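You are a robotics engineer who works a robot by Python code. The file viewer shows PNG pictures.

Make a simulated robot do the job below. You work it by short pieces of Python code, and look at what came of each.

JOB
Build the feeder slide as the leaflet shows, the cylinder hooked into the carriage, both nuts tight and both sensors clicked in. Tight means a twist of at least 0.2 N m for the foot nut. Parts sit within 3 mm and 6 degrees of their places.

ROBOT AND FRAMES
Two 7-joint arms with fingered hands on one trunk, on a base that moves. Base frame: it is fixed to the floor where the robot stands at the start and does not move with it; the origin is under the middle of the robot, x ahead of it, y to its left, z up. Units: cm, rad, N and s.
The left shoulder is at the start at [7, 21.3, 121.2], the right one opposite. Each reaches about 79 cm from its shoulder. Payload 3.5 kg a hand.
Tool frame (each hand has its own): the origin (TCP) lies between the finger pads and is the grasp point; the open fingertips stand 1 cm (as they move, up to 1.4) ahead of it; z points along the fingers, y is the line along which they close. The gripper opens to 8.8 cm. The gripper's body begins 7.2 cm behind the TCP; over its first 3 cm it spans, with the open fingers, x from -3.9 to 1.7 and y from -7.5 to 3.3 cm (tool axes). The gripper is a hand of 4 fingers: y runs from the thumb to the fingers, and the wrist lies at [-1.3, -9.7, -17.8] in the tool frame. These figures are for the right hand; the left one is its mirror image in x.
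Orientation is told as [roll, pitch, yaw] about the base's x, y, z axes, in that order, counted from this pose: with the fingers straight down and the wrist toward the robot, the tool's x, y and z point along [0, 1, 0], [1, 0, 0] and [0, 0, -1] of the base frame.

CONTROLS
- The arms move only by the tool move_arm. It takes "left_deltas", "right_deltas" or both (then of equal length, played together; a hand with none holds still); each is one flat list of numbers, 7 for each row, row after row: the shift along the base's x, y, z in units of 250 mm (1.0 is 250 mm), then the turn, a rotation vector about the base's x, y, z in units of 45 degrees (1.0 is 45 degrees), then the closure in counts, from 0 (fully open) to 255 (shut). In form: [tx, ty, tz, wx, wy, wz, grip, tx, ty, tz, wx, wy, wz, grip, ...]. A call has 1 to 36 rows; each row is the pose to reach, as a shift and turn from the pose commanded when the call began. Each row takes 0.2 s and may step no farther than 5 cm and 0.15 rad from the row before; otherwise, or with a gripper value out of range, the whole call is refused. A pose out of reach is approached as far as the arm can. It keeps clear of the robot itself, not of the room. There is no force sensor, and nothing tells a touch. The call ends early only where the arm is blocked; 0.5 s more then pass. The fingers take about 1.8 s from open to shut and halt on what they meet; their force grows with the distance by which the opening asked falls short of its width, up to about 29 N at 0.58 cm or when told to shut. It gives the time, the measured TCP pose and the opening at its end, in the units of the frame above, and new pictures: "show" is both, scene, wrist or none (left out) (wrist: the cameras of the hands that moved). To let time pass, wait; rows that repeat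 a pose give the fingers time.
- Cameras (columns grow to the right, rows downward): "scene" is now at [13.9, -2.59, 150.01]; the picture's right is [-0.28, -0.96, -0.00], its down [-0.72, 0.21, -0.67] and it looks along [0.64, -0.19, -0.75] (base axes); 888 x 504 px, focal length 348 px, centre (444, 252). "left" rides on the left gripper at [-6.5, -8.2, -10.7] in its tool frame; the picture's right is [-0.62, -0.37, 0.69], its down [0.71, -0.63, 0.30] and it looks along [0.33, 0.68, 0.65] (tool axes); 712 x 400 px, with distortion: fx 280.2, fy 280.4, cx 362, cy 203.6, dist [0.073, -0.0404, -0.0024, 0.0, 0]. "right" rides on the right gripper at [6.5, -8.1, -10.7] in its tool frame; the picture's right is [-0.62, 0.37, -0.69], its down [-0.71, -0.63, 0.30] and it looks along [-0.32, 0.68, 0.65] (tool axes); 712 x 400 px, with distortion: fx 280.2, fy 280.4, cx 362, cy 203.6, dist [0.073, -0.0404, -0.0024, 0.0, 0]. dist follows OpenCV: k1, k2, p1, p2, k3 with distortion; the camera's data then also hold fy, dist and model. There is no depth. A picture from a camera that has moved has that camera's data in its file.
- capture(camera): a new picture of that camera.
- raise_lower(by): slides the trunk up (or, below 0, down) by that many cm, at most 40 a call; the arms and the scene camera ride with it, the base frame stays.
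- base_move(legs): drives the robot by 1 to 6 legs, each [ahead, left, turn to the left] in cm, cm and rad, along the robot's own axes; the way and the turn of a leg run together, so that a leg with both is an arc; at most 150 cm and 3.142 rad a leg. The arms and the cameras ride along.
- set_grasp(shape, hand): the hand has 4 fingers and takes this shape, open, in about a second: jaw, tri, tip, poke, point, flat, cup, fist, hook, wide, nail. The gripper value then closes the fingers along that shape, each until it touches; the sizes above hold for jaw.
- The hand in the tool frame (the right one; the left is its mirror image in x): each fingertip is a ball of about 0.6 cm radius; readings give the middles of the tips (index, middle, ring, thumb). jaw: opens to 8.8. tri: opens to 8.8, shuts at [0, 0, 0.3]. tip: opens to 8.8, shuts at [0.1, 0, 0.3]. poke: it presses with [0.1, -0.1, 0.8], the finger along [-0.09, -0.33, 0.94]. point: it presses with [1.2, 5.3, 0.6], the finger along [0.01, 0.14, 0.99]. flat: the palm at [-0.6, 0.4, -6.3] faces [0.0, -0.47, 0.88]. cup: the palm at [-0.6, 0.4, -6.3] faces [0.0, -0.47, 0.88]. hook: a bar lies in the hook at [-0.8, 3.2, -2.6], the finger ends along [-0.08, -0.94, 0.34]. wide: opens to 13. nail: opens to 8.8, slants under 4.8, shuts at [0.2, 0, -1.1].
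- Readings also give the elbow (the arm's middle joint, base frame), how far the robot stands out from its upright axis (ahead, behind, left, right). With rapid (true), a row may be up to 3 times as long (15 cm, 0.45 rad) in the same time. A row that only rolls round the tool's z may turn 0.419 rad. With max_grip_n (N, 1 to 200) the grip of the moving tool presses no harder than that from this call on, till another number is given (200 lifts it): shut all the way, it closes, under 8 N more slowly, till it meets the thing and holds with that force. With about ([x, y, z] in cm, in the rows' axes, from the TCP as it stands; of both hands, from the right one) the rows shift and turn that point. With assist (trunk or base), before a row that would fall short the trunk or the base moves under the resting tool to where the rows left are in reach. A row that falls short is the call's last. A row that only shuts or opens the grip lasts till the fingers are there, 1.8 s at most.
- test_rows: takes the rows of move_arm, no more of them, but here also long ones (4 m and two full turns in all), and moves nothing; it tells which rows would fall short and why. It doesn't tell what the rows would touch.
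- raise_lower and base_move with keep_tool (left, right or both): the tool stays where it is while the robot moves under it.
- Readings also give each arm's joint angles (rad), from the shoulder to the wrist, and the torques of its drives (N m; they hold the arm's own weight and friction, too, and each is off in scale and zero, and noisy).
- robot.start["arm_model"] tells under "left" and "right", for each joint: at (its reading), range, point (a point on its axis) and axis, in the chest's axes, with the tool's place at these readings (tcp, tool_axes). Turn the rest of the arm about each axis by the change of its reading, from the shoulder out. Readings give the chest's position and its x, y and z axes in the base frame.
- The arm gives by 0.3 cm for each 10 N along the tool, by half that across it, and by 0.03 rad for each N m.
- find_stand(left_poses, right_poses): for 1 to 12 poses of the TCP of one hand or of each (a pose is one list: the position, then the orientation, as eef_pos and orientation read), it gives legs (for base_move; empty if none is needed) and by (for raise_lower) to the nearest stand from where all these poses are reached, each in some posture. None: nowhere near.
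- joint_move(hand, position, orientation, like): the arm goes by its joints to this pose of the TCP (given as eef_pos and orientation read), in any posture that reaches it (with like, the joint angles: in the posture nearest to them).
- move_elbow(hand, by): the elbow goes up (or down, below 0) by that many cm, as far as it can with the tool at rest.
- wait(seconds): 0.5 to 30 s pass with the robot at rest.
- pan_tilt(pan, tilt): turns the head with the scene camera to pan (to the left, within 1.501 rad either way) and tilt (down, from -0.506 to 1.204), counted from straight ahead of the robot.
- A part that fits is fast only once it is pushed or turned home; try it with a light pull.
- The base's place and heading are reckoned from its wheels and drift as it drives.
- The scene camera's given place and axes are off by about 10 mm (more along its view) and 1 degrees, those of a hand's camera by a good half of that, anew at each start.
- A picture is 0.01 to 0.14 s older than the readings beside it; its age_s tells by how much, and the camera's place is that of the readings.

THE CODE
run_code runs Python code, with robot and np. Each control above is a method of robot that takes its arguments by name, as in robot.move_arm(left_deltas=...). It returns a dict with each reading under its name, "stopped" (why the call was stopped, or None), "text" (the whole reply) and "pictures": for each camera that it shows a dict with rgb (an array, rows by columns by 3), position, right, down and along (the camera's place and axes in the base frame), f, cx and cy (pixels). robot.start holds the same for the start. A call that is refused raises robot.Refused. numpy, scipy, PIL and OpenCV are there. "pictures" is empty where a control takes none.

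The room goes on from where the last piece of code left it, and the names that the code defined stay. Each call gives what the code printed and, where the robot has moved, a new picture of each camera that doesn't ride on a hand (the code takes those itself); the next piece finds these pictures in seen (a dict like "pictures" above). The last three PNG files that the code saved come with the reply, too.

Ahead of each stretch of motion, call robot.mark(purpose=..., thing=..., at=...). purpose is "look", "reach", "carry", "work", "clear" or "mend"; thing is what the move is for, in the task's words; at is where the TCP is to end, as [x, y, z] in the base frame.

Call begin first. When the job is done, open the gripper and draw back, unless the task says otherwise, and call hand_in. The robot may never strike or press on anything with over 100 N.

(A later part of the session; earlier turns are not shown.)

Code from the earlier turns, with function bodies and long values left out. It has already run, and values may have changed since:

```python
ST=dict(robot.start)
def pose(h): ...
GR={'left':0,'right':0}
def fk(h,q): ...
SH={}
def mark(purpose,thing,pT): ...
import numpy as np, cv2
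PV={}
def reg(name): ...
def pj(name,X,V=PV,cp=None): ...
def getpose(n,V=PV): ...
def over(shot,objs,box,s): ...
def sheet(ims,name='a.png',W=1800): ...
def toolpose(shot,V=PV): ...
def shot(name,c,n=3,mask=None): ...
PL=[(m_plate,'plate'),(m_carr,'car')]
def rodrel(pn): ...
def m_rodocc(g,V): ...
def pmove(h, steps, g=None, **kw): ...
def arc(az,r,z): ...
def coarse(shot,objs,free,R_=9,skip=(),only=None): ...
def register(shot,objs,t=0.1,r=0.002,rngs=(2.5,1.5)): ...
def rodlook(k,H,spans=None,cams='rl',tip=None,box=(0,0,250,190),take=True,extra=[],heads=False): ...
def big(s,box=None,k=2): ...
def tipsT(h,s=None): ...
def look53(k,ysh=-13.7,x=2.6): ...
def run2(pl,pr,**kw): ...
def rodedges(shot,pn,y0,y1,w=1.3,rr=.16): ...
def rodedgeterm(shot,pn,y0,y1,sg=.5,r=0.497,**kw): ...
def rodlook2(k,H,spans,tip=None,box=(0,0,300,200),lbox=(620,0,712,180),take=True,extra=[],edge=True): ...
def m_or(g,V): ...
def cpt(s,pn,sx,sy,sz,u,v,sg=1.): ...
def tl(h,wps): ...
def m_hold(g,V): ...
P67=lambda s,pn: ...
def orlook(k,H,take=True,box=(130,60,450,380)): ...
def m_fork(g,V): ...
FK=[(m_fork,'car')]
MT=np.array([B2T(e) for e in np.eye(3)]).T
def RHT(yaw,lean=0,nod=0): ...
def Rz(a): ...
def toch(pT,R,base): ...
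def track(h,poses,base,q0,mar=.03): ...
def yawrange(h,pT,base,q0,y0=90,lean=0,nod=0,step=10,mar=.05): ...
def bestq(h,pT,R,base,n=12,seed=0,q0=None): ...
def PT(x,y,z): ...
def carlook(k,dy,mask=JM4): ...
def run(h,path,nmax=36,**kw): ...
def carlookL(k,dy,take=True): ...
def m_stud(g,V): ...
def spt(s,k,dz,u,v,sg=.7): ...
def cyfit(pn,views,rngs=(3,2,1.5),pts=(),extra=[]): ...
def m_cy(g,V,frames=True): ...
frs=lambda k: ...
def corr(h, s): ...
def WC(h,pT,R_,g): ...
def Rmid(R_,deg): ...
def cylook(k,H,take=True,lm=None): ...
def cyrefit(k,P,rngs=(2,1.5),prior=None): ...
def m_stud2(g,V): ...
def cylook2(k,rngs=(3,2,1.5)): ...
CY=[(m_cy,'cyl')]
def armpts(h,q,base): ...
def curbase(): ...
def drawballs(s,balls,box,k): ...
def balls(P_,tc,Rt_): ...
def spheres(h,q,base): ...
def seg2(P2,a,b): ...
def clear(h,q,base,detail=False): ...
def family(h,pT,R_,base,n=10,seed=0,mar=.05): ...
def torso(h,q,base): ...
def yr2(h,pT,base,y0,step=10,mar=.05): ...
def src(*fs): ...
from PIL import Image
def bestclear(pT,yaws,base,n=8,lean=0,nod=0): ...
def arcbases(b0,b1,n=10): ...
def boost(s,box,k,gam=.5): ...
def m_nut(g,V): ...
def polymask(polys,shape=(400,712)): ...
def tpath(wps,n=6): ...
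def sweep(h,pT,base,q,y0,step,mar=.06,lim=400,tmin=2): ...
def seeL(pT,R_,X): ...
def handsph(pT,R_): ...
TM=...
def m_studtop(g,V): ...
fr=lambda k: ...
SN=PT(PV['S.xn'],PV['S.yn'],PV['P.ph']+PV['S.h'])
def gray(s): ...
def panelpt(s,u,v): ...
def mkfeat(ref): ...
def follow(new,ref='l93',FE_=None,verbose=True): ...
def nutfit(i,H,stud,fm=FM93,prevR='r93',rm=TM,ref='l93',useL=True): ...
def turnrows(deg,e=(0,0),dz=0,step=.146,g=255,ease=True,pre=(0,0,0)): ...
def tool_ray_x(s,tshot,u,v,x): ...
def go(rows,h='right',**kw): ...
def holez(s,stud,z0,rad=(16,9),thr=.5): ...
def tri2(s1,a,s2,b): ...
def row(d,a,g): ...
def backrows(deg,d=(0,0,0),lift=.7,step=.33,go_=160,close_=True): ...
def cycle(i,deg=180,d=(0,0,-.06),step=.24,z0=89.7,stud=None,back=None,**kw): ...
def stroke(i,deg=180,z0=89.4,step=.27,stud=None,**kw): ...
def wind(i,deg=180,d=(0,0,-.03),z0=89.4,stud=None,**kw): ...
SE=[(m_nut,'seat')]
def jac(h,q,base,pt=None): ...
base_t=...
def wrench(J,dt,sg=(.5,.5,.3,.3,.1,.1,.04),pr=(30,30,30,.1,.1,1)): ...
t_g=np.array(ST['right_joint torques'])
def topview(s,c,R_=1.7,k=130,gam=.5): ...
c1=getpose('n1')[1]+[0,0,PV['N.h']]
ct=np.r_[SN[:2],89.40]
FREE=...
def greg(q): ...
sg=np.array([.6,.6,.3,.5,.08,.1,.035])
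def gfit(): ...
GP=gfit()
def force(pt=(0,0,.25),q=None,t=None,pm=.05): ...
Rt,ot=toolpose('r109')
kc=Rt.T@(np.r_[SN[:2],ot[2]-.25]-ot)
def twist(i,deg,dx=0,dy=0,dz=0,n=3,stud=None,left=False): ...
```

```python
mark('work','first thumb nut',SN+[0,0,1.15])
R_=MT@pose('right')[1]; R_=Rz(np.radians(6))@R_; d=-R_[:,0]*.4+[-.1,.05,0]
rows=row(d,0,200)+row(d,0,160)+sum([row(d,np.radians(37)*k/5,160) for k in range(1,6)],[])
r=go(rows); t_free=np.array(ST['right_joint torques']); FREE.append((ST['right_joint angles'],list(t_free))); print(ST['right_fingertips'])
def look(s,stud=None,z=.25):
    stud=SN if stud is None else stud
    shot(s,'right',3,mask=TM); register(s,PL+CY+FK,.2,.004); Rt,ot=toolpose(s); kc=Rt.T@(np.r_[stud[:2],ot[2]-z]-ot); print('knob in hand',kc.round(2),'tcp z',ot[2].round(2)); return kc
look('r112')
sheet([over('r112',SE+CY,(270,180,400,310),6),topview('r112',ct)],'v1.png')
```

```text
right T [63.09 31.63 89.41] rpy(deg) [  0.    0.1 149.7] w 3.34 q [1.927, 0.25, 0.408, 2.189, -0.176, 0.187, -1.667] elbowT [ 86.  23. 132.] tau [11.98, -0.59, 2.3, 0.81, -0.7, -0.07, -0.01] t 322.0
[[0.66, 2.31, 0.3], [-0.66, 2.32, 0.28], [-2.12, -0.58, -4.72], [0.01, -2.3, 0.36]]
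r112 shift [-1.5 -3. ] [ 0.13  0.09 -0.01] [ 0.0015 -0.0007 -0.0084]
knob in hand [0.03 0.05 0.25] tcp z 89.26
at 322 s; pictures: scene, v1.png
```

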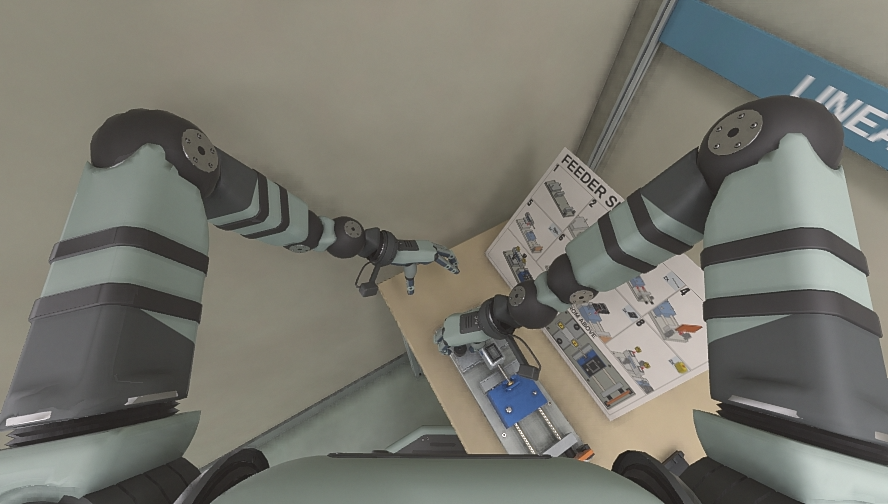

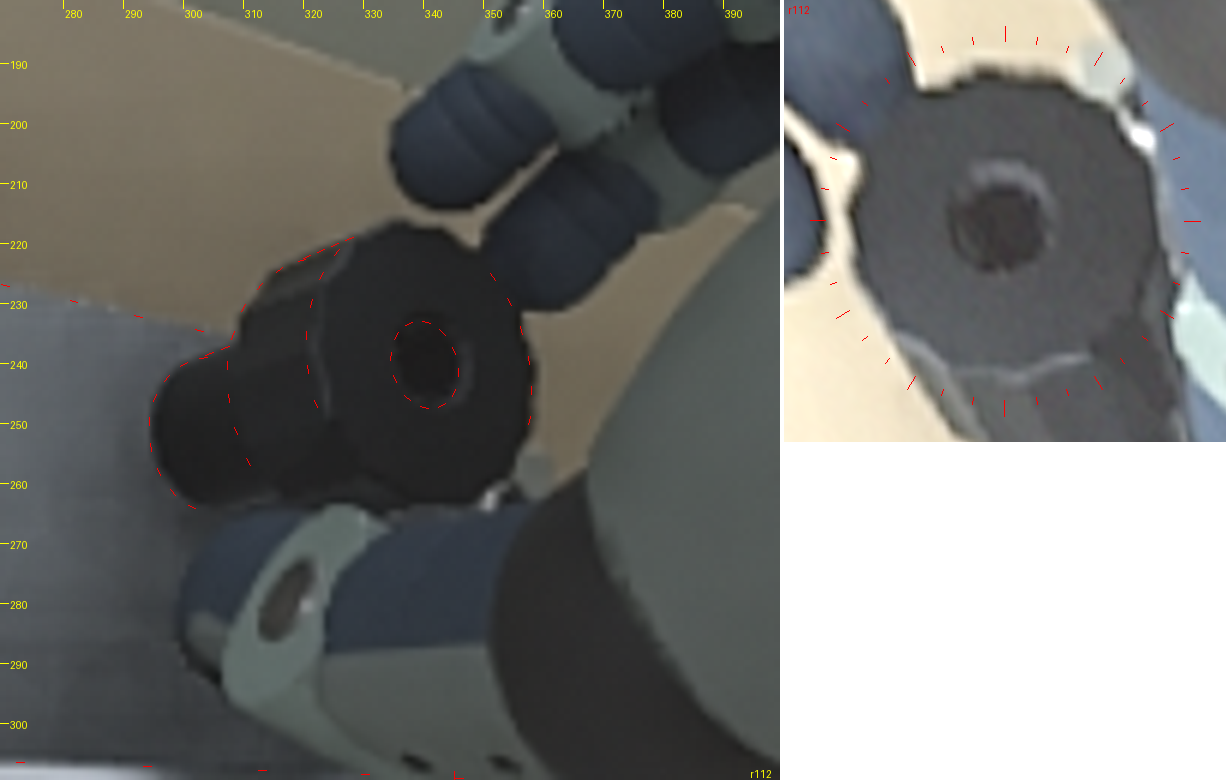

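```python
def twist(i,deg,dx=0,dy=0,dz=0,n=2,stud=None,g=None):
    R_=MT@pose('right')[1]; R_=Rz(np.radians(-deg/2))@R_; d=R_[:,0]*dx+R_[:,1]*dy+[0,0,dz]; g=GR['right'] if g is None else g
    rows=sum([row(d*k/n,-np.radians(deg)*k/n,g) for k in range(1,n+1)],[]); go(rows); print(ST['right_fingertips'])
    return force(look(f'r{i}',stud))
GP=gfit()
go(row((0,0,-.1),0,175)+row((0,0,-.1),0,214)*3); print(ST['right_fingertips']); force(look('r113'))
sheet([boost('r113',(285,190,385,290),8),topview('r113',ct)],'v1.png')
```

```text
right T [63.29 31.48 89.22] rpy(deg) [  0.2   0.2 149.7] w 1.89 q [1.925, 0.25, 0.408, 2.185, -0.176, 0.185, -1.669] elbowT [ 86.  23. 133.] tau [11.73, -0.57, 2.71, 1.34, -0.89, -0.04, 0.06] t 324.1
[[0.71, 1.48, 0.28], [-0.83, 1.39, 0.32], [-2.11, -0.54, -5.47], [0.01, -1.63, 0.16]]
r113 shift [-8.5  2. ] [-0.07  0.2   0.2 ] [ 0.0024 -0.0036  0.0001]
knob in hand [-0.01  0.07  0.25] tcp z 89.28
dtau [ 0.33 -0.32  0.12  1.14 -0.23 -0.    0.01] wrench [ 0.34 -0.05 -1.54 -0.01 -0.02  0.  ] sd [0.47 1.28 2.09 0.1  0.05 0.05]
at 324 s; pictures: scene, v1.png
```

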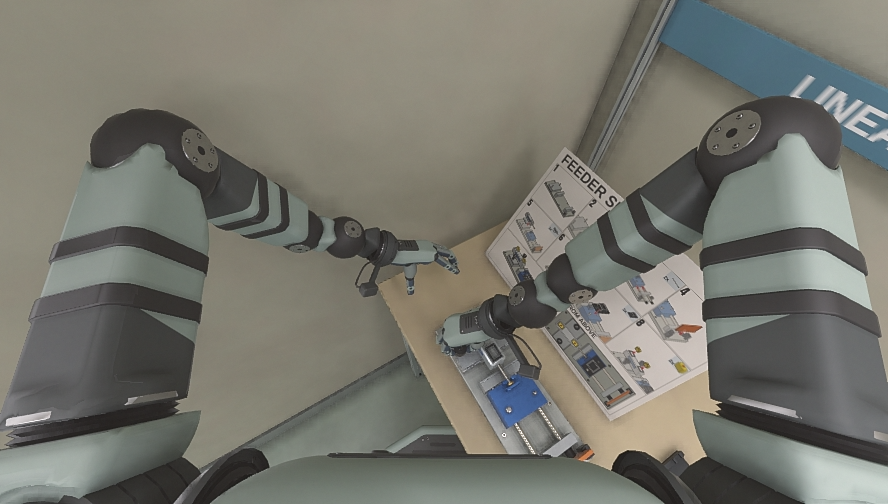

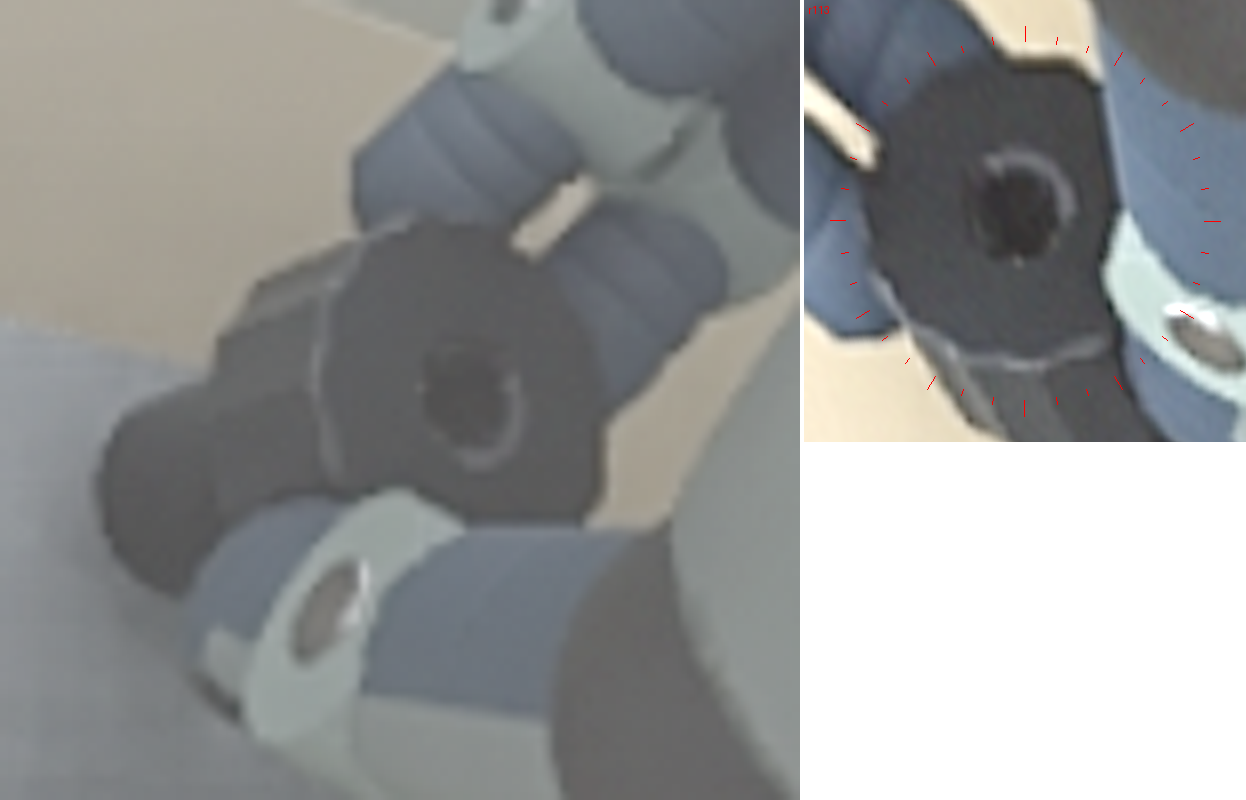

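```python
go(row((0,0,0),0,232)*3); print(ST['right_fingertips']); force(look('r114'))
w=twist(115,12)
sheet([boost('r114',(285,190,385,290),8),boost('r115',(285,190,385,290),8),topview('r114',ct),topview('r115',ct)],'v1.png')
```

```text
right T [63.28 31.51 89.22] rpy(deg) [  0.2   0.2 149.6] w 1.57 q [1.925, 0.25, 0.408, 2.185, -0.176, 0.185, -1.667] elbowT [ 86.  23. 133.] tau [11.59, 0.09, 2.71, 1.81, -0.69, -0.01, 0.09] t 324.9
[[0.82, 1.25, 0.31], [-0.83, 1.39, 0.32], [-2.08, -0.35, -5.53], [-0.01, -1.48, 0.24]]
r114 shift [-8.5  2. ] [-0.08  0.2   0.21] [ 0.0006 -0.0045  0.0008]
knob in hand [0.01 0.04 0.25] tcp z 89.3
dtau [ 0.19  0.34  0.12  1.61 -0.03  0.03  0.04] wrench [ 0.53 -1.05 -2.12  0.01 -0.02  0.04] sd [0.47 1.28 2.09 0.1  0.05 0.05]
right T [63.08 31.5  89.11] rpy(deg) [ -0.1   0.1 137.8] w 1.54 q [1.901, 0.269, 0.421, 2.25, -0.171, 0.386, -1.534] elbowT [ 86.  23. 132.] tau [11.92, 0.36, 2.26, -0.57, -0.65, 0.93, 0.01] t 325.8
[[0.68, 1.3, 0.31], [-0.71, 1.36, 0.32], [-2.08, -0.35, -5.53], [-0.43, -1.51, 0.17]]
r115 shift [-4.5 -1. ] [0.06 0.11 0.16] [ 0.0015  0.0012 -0.0016]
knob in hand [-0.09  0.05  0.25] tcp z 89.13
dtau [ 0.85  0.66 -0.35 -1.16  0.    0.92 -0.04] wrench [-3.71  0.32  0.53 -0.02 -0.01  0.11] sd [0.48 1.41 2.29 0.1  0.05 0.05]
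at 326 s; pictures: scene, v1.png
```

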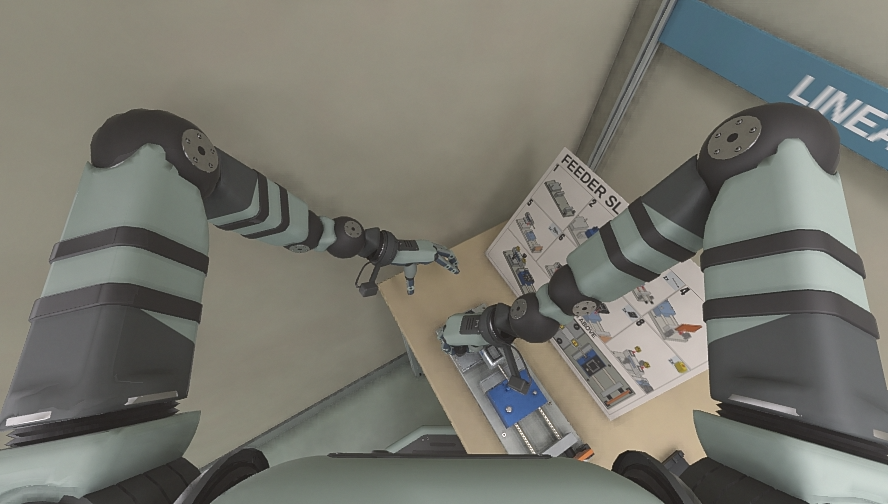

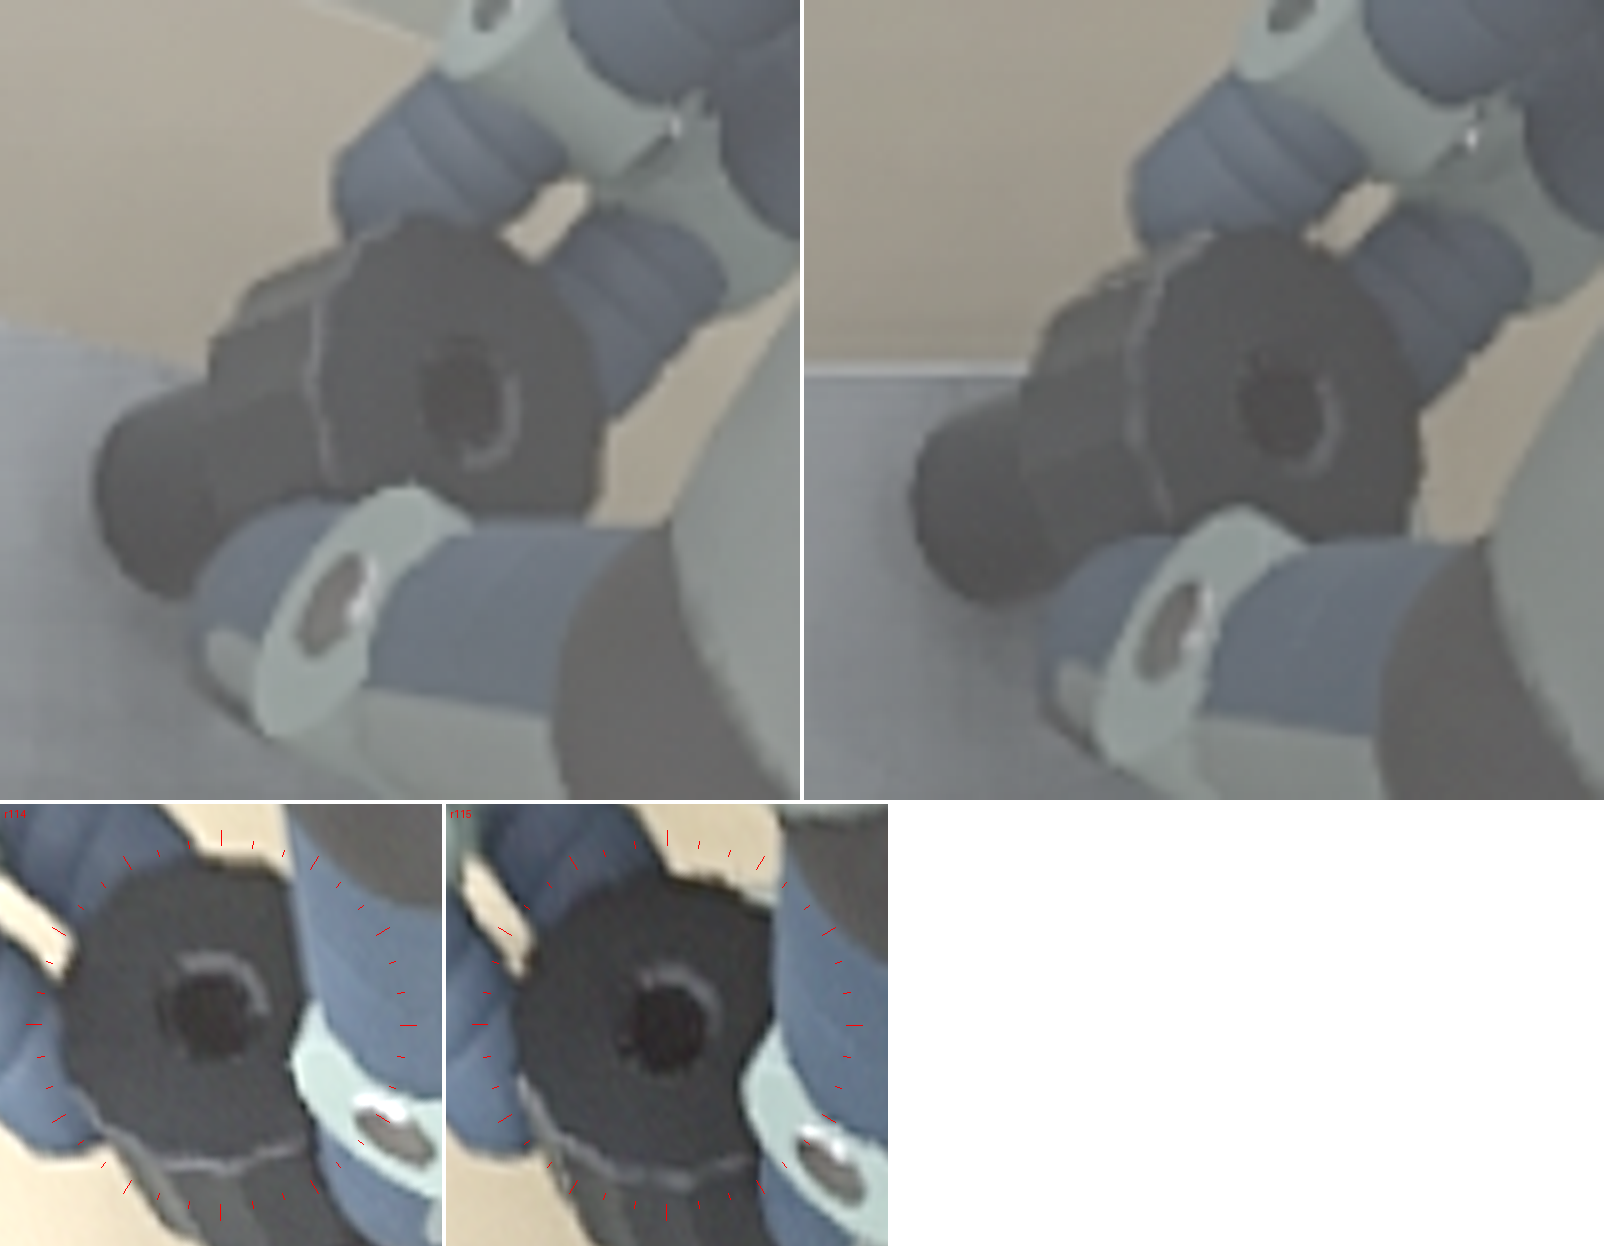

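```python
w=twist(116,10)
sheet([boost('r115',(285,190,385,290),8),boost('r116',(285,190,385,290),8),topview('r115',ct),topview('r116',ct)],'v1.png')
```

```text
right T [63.2  31.85 89.34] rpy(deg) [ -0.3  -0.3 127.9] w 1.31 q [1.883, 0.284, 0.447, 2.297, -0.14, 0.546, -1.408] elbowT [ 87.  23. 131.] tau [10.63, -0.46, 2.14, 2.92, -0.5, -0.47, 0.22] t 326.9
[[0.76, 1.44, 0.26], [-0.61, 1.34, 0.39], [-2.08, -0.35, -5.53], [-0.31, -1.49, 0.18]]
r116 shift [ 3.  -0.5] [-0.02 -0.08 -0.09] [-0.0023  0.0032  0.0027]
knob in hand [ 0.05 -0.03  0.25] tcp z 89.12
dtau [-0.21 -0.14 -0.52  2.09  0.13 -0.52  0.17] wrench [ 2.36 -4.36 -4.64 -0.01 -0.    0.13] sd [0.5  1.43 2.34 0.1  0.05 0.05]
at 327 s; pictures: scene, v1.png
```

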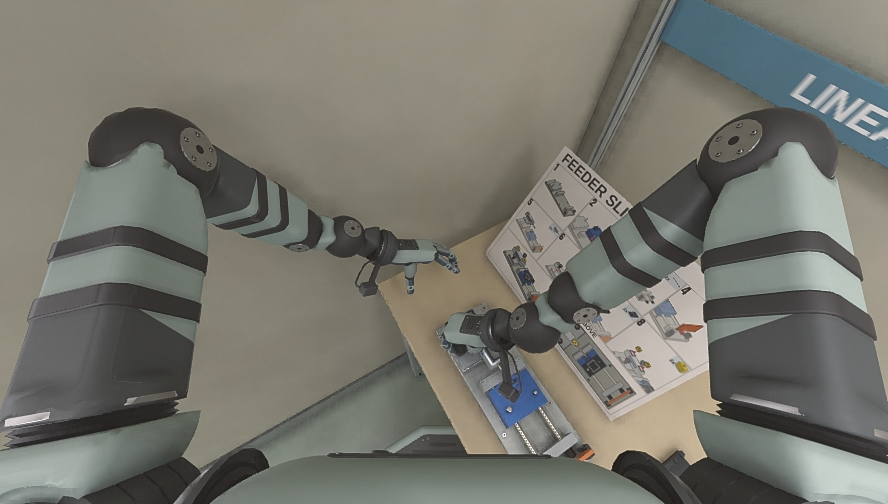

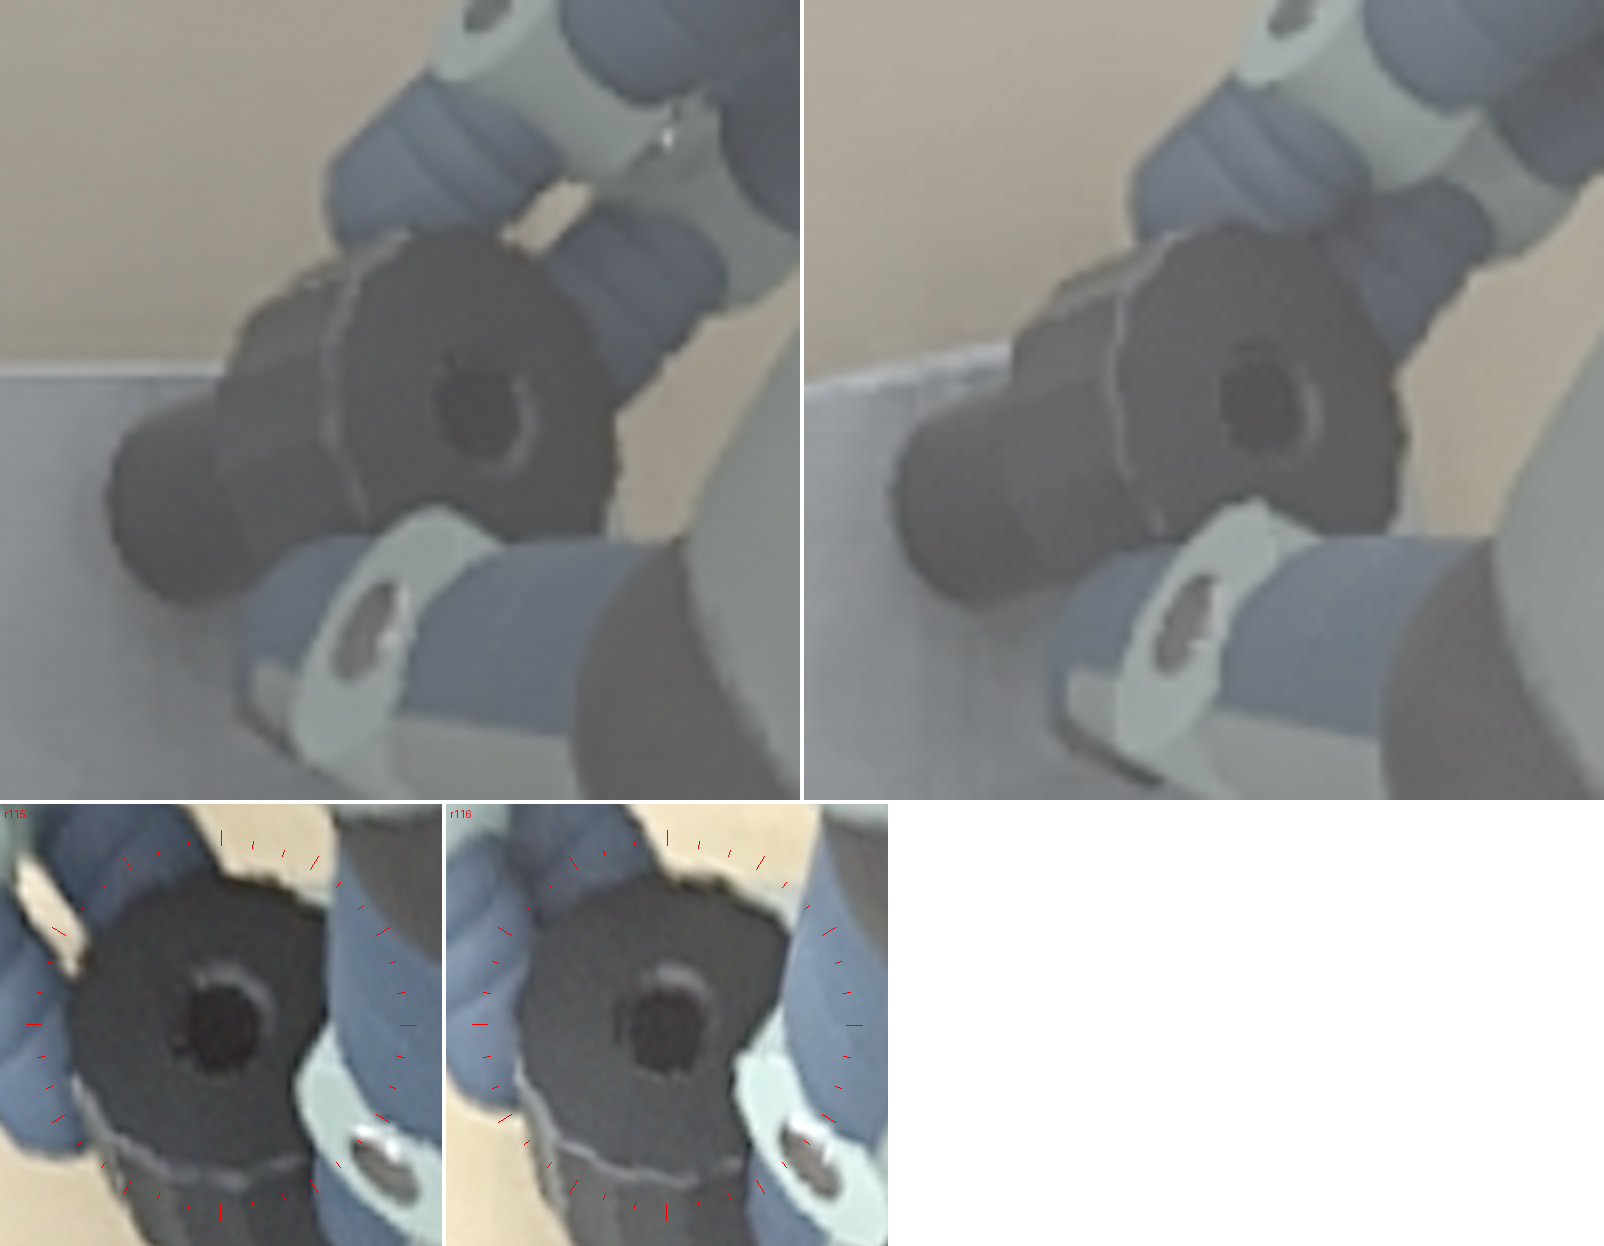

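```python
def polar(s,c,r0=.85,r1=1.55,nr=36,nt=360):
    t=np.radians(np.arange(nt)*360/nt); r=np.linspace(r0,r1,nr); T_,R_=np.meshgrid(t,r)
    uv=pj(s,np.c_[c[0]+(R_*np.cos(T_)).ravel(),c[1]+(R_*np.sin(T_)).ravel(),np.full(T_.size,c[2])]).astype(np.float32)
    return cv2.remap(SH[s]['rgb'].astype(np.float32),uv[:,0].reshape(T_.shape),uv[:,1].reshape(T_.shape),cv2.INTER_CUBIC)
def holec(s,c):
    c=np.array(c,float)
    for it in range(3):
        g=np.linspace(-.65,.65,40); X,Y=np.meshgrid(g,g); uv=pj(s,np.c_[X.ravel()+c[0],Y.ravel()+c[1],np.full(X.size,c[2])]).astype(np.float32)
        a=cv2.remap(SH[s]['rgb'].astype(np.float32).mean(2),uv[:,0].reshape(X.shape),uv[:,1].reshape(X.shape),cv2.INTER_LINEAR); m=np.hypot(X,Y)<.55
        bg=np.median(a[(np.hypot(X,Y)>.5)&(np.hypot(X,Y)<.65)]); lo=np.percentile(a[m],8); w=np.clip((bg-a)/(bg-lo)*1.6-.4,0,1)*m; c[:2]+=[(w*X).sum()/w.sum(),(w*Y).sum()/w.sum()]
    return c
from PIL import ImageDraw
def strip(s,c,k=5):
    a=polar(s,holec(s,c)); a=np.clip((np.clip(a,0,255)/255)**.5*2.6-.7,0,1)*255; im=Image.fromarray(a.astype(np.uint8)).resize((360*k,110),Image.BICUBIC); d=ImageDraw.Draw(im)
    for t in range(0,360,10): d.line([t*k+k/2,100,t*k+k/2,110],fill=(255,0,0)); 
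    for t in range(0,360,30): d.text((t*k+5,98),str(t),fill=(255,0,0))
    d.text((2,2),s,fill=(255,255,0)); return im
for s in ('r106a','r107a'): register(s,PL+CY,.2,.004)
ims=[strip('r88',c1),strip('r89',c1)]+[strip(s,ct) for s in ('r106a','r106','r108o','r109','r110','r111','r112','r114','r115','r116')]+[strip(s,ct+[0,0,.04]) for s in ('l106a','l106','l107a')]
H_=Image.new('RGB',(1800,112*len(ims)))
for i,im in enumerate(ims): H_.paste(im,(0,112*i))
H_.save('v1.png')
```

```text
r106a shift [-4.  2.] [0.1  0.12 0.16] [ 0.0021  0.0017 -0.0024]
r107a shift [ 1.5 -1. ] [-0.06 -0.04  0.03] [ 0.0004  0.0028 -0.0027]
at 327 s; pictures: v1.png
```

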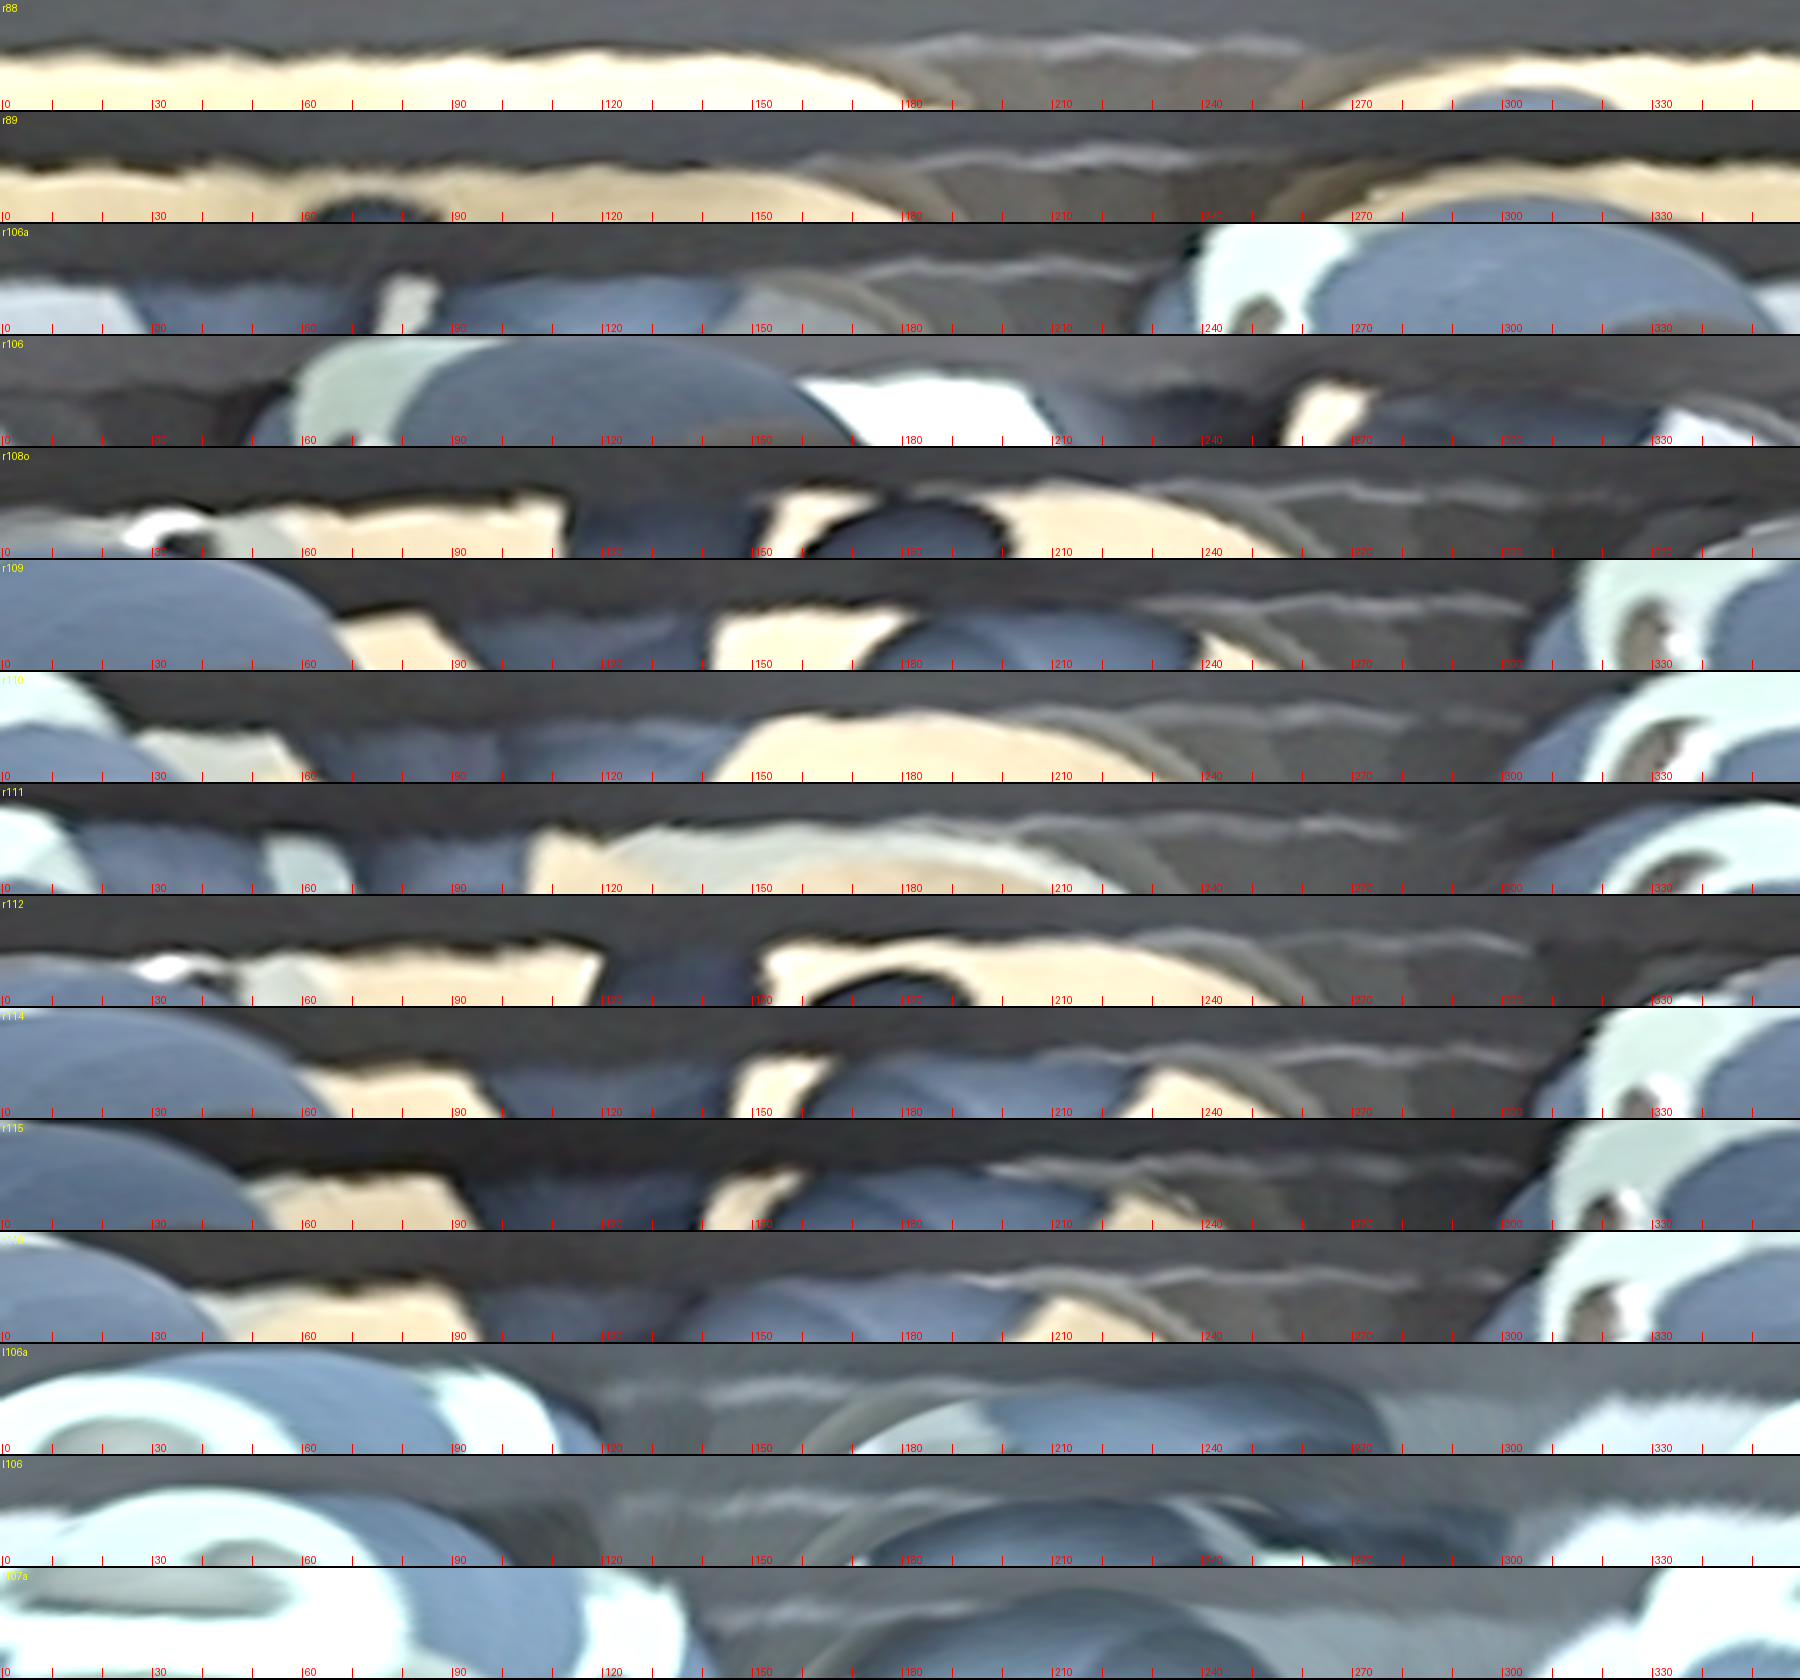

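```python
R_=MT@pose('right')[1]; d=R_[:,0]*.2+[0,0,-.05]
go(row((0,0,0),0,168)+row(d,0,168)); print(ST['right_fingertips']); kc=look('r117'); force(kc); FREE.append((ST['right_joint angles'],list(ST['right_joint torques']))); GP=gfit()
sheet([over('r117',SE+CY,(270,180,400,310),6),topview('r117',ct)],'v1.png')
```

```text
right T [62.92 31.69 89.12] rpy(deg) [  0.   -0.1 127.8] w 3.21 q [1.878, 0.279, 0.449, 2.302, -0.138, 0.555, -1.403] elbowT [ 87.  23. 131.] tau [10.89, -0.38, 2.37, 2.18, -0.71, 0.23, -0.01] t 328.6
[[0.78, 2.14, 0.26], [-0.68, 2.07, 0.33], [-2.12, -0.57, -4.72], [-0.07, -2.22, 0.18]]
r117 shift [-0.5 -3.5] [ 0.16 -0.05  0.04] [ 0.0044 -0.0005 -0.002 ]
knob in hand [-0.11  0.    0.25] tcp z 89.03
dtau [ 0.09 -0.08 -0.28  1.3  -0.08  0.18 -0.06] wrench [-0.52 -2.14 -3.83 -0.04 -0.02 -0.04] sd [0.49 1.44 2.34 0.1  0.05 0.05]
at 329 s; pictures: scene, v1.png
```

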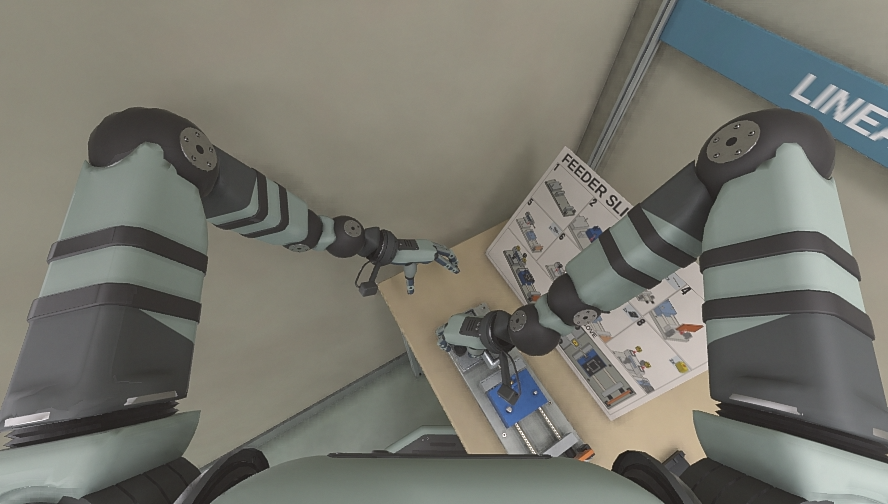

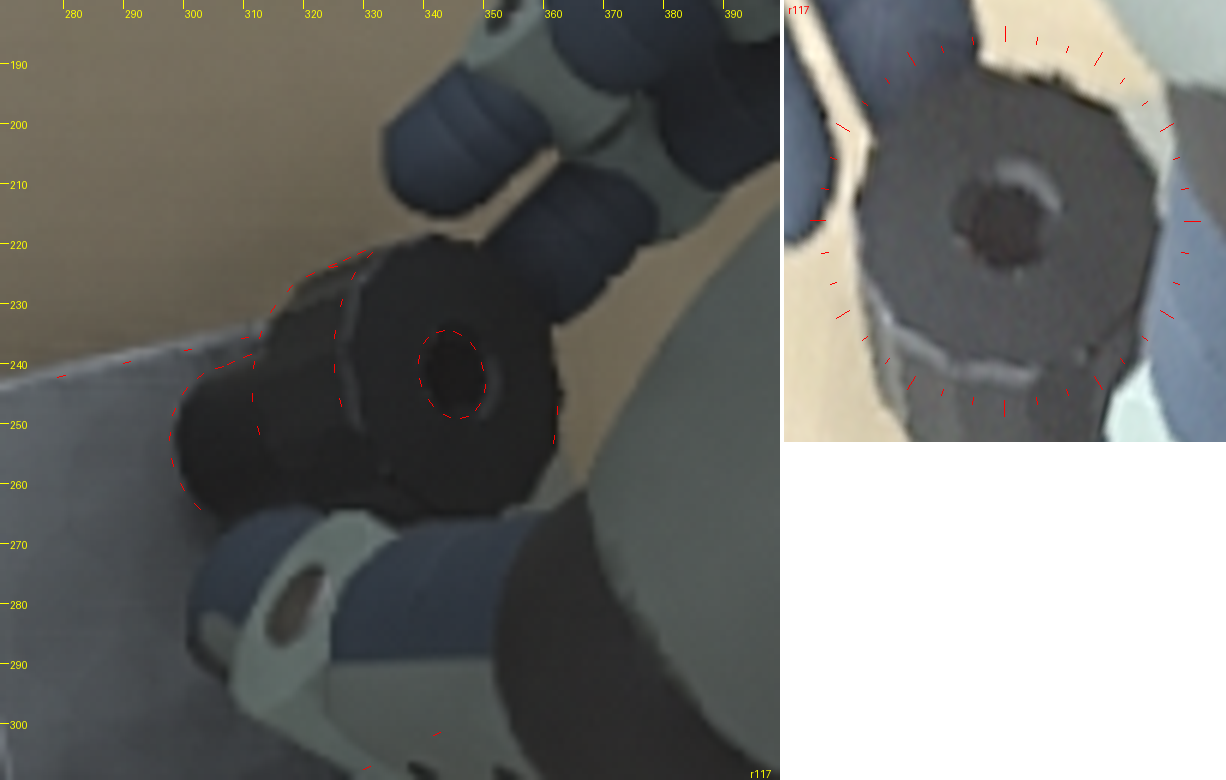

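```python
T0=(list(ST['right_joint angles']),np.array(ST['right_joint torques']))
d=R_[:,0]*.15+[0,0,.05]
go(row(d,0,175)+row(d,0,255)*4); print(ST['right_fingertips']); kc=look('r118'); force(kc)
sheet([boost('r118',(285,190,385,290),8),topview('r118',ct)],'v1.png')
```

```text
right T [62.54 31.31 89.03] rpy(deg) [  0.2   0.1 128. ] w 1.69 q [1.874, 0.274, 0.452, 2.307, -0.136, 0.56, -1.4] elbowT [ 86.  23. 131.] tau [13.41, 0.72, 2.1, -1.85, -0.48, 1.63, -0.15] t 330.4
[[0.61, 0.81, 0.21], [-0.8, 1.49, 0.22], [-2.07, -0.66, -4.96], [0.43, -1.15, 0.12]]
r118 shift [-3. -2.] [0.15 0.05 0.07] [ 0.0054  0.0016 -0.0047]
knob in hand [-0.6  -0.    0.25] tcp z 88.96
dtau [ 2.69  1.01 -0.54 -2.9   0.16  1.57 -0.2 ] wrench [-7.3   0.15 -1.55 -0.01 -0.01  0.04] sd [0.48 1.43 2.33 0.1  0.05 0.05]
at 330 s; pictures: scene, v1.png
```

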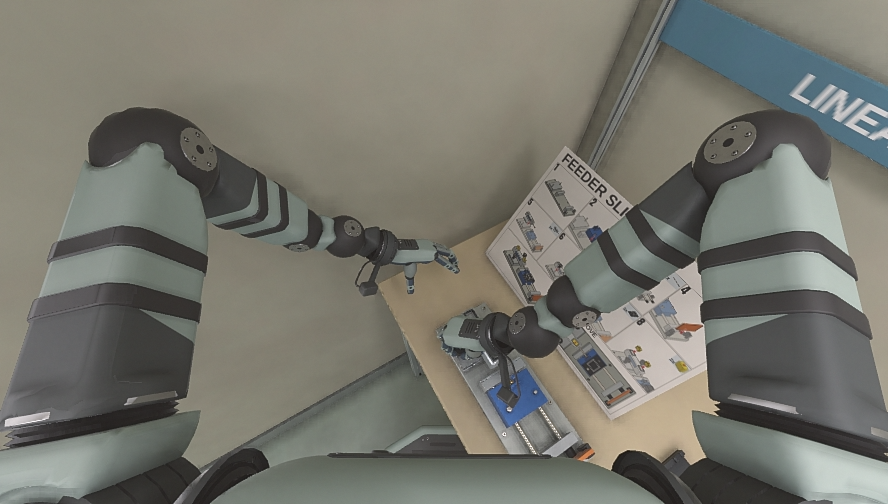

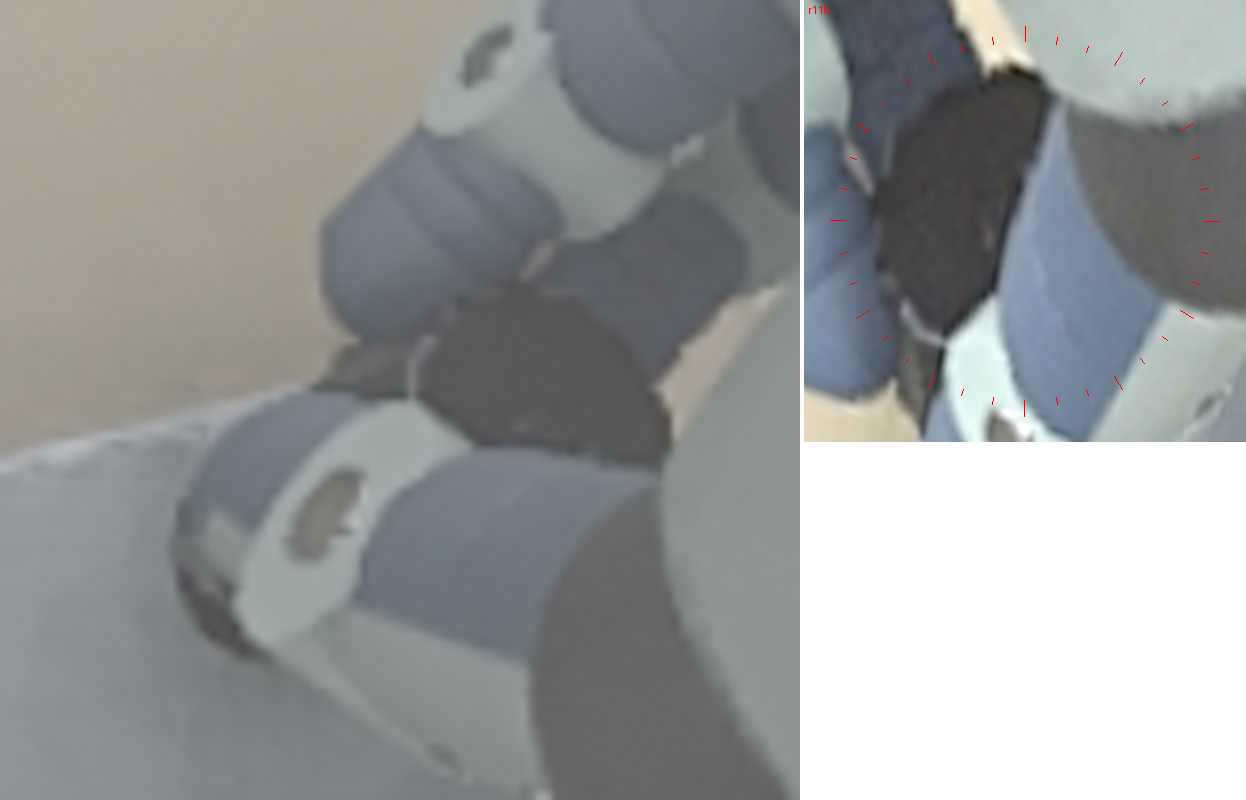

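```python
w=twist(119,12,-.6,n=3)
print((np.array(ST['right_joint torques'])-T0[1]).round(2))
sheet([boost('r118',(285,190,385,290),8),boost('r119',(285,190,385,290),8),topview('r118',ct),topview('r119',ct)],'v1.png')
```

```text
right T [62.51 31.8  89.38] rpy(deg) [  0.6  -0.3 116.2] w 0.48 q [1.864, 0.243, 0.482, 2.337, -0.08, 0.733, -1.175] elbowT [ 86.  24. 131.] tau [14.02, 2.22, -1.61, -2.91, 1.91, 2.6, -0.38] t 331.5
[[0.76, 0.56, 0.39], [-0.99, 1.01, 0.22], [-2.14, -0.42, -5.5], [1.05, 0.14, -0.08]]
r119 shift [-1.  -0.5] [ 0.04  0.06 -0.04] [-0.0019 -0.0011  0.0011]
knob in hand [-0.49 -0.4   0.24] tcp z 89.2
dtau [ 3.44  2.41 -4.26 -4.04  2.48  2.46 -0.43] wrench [-14.66  -5.75  -1.56   0.02  -0.01   0.13] sd [0.49 1.34 2.28 0.1  0.05 0.05]
[ 3.13  2.6  -3.98 -5.09  2.62  2.37 -0.37]
at 331 s; pictures: scene, v1.png
```

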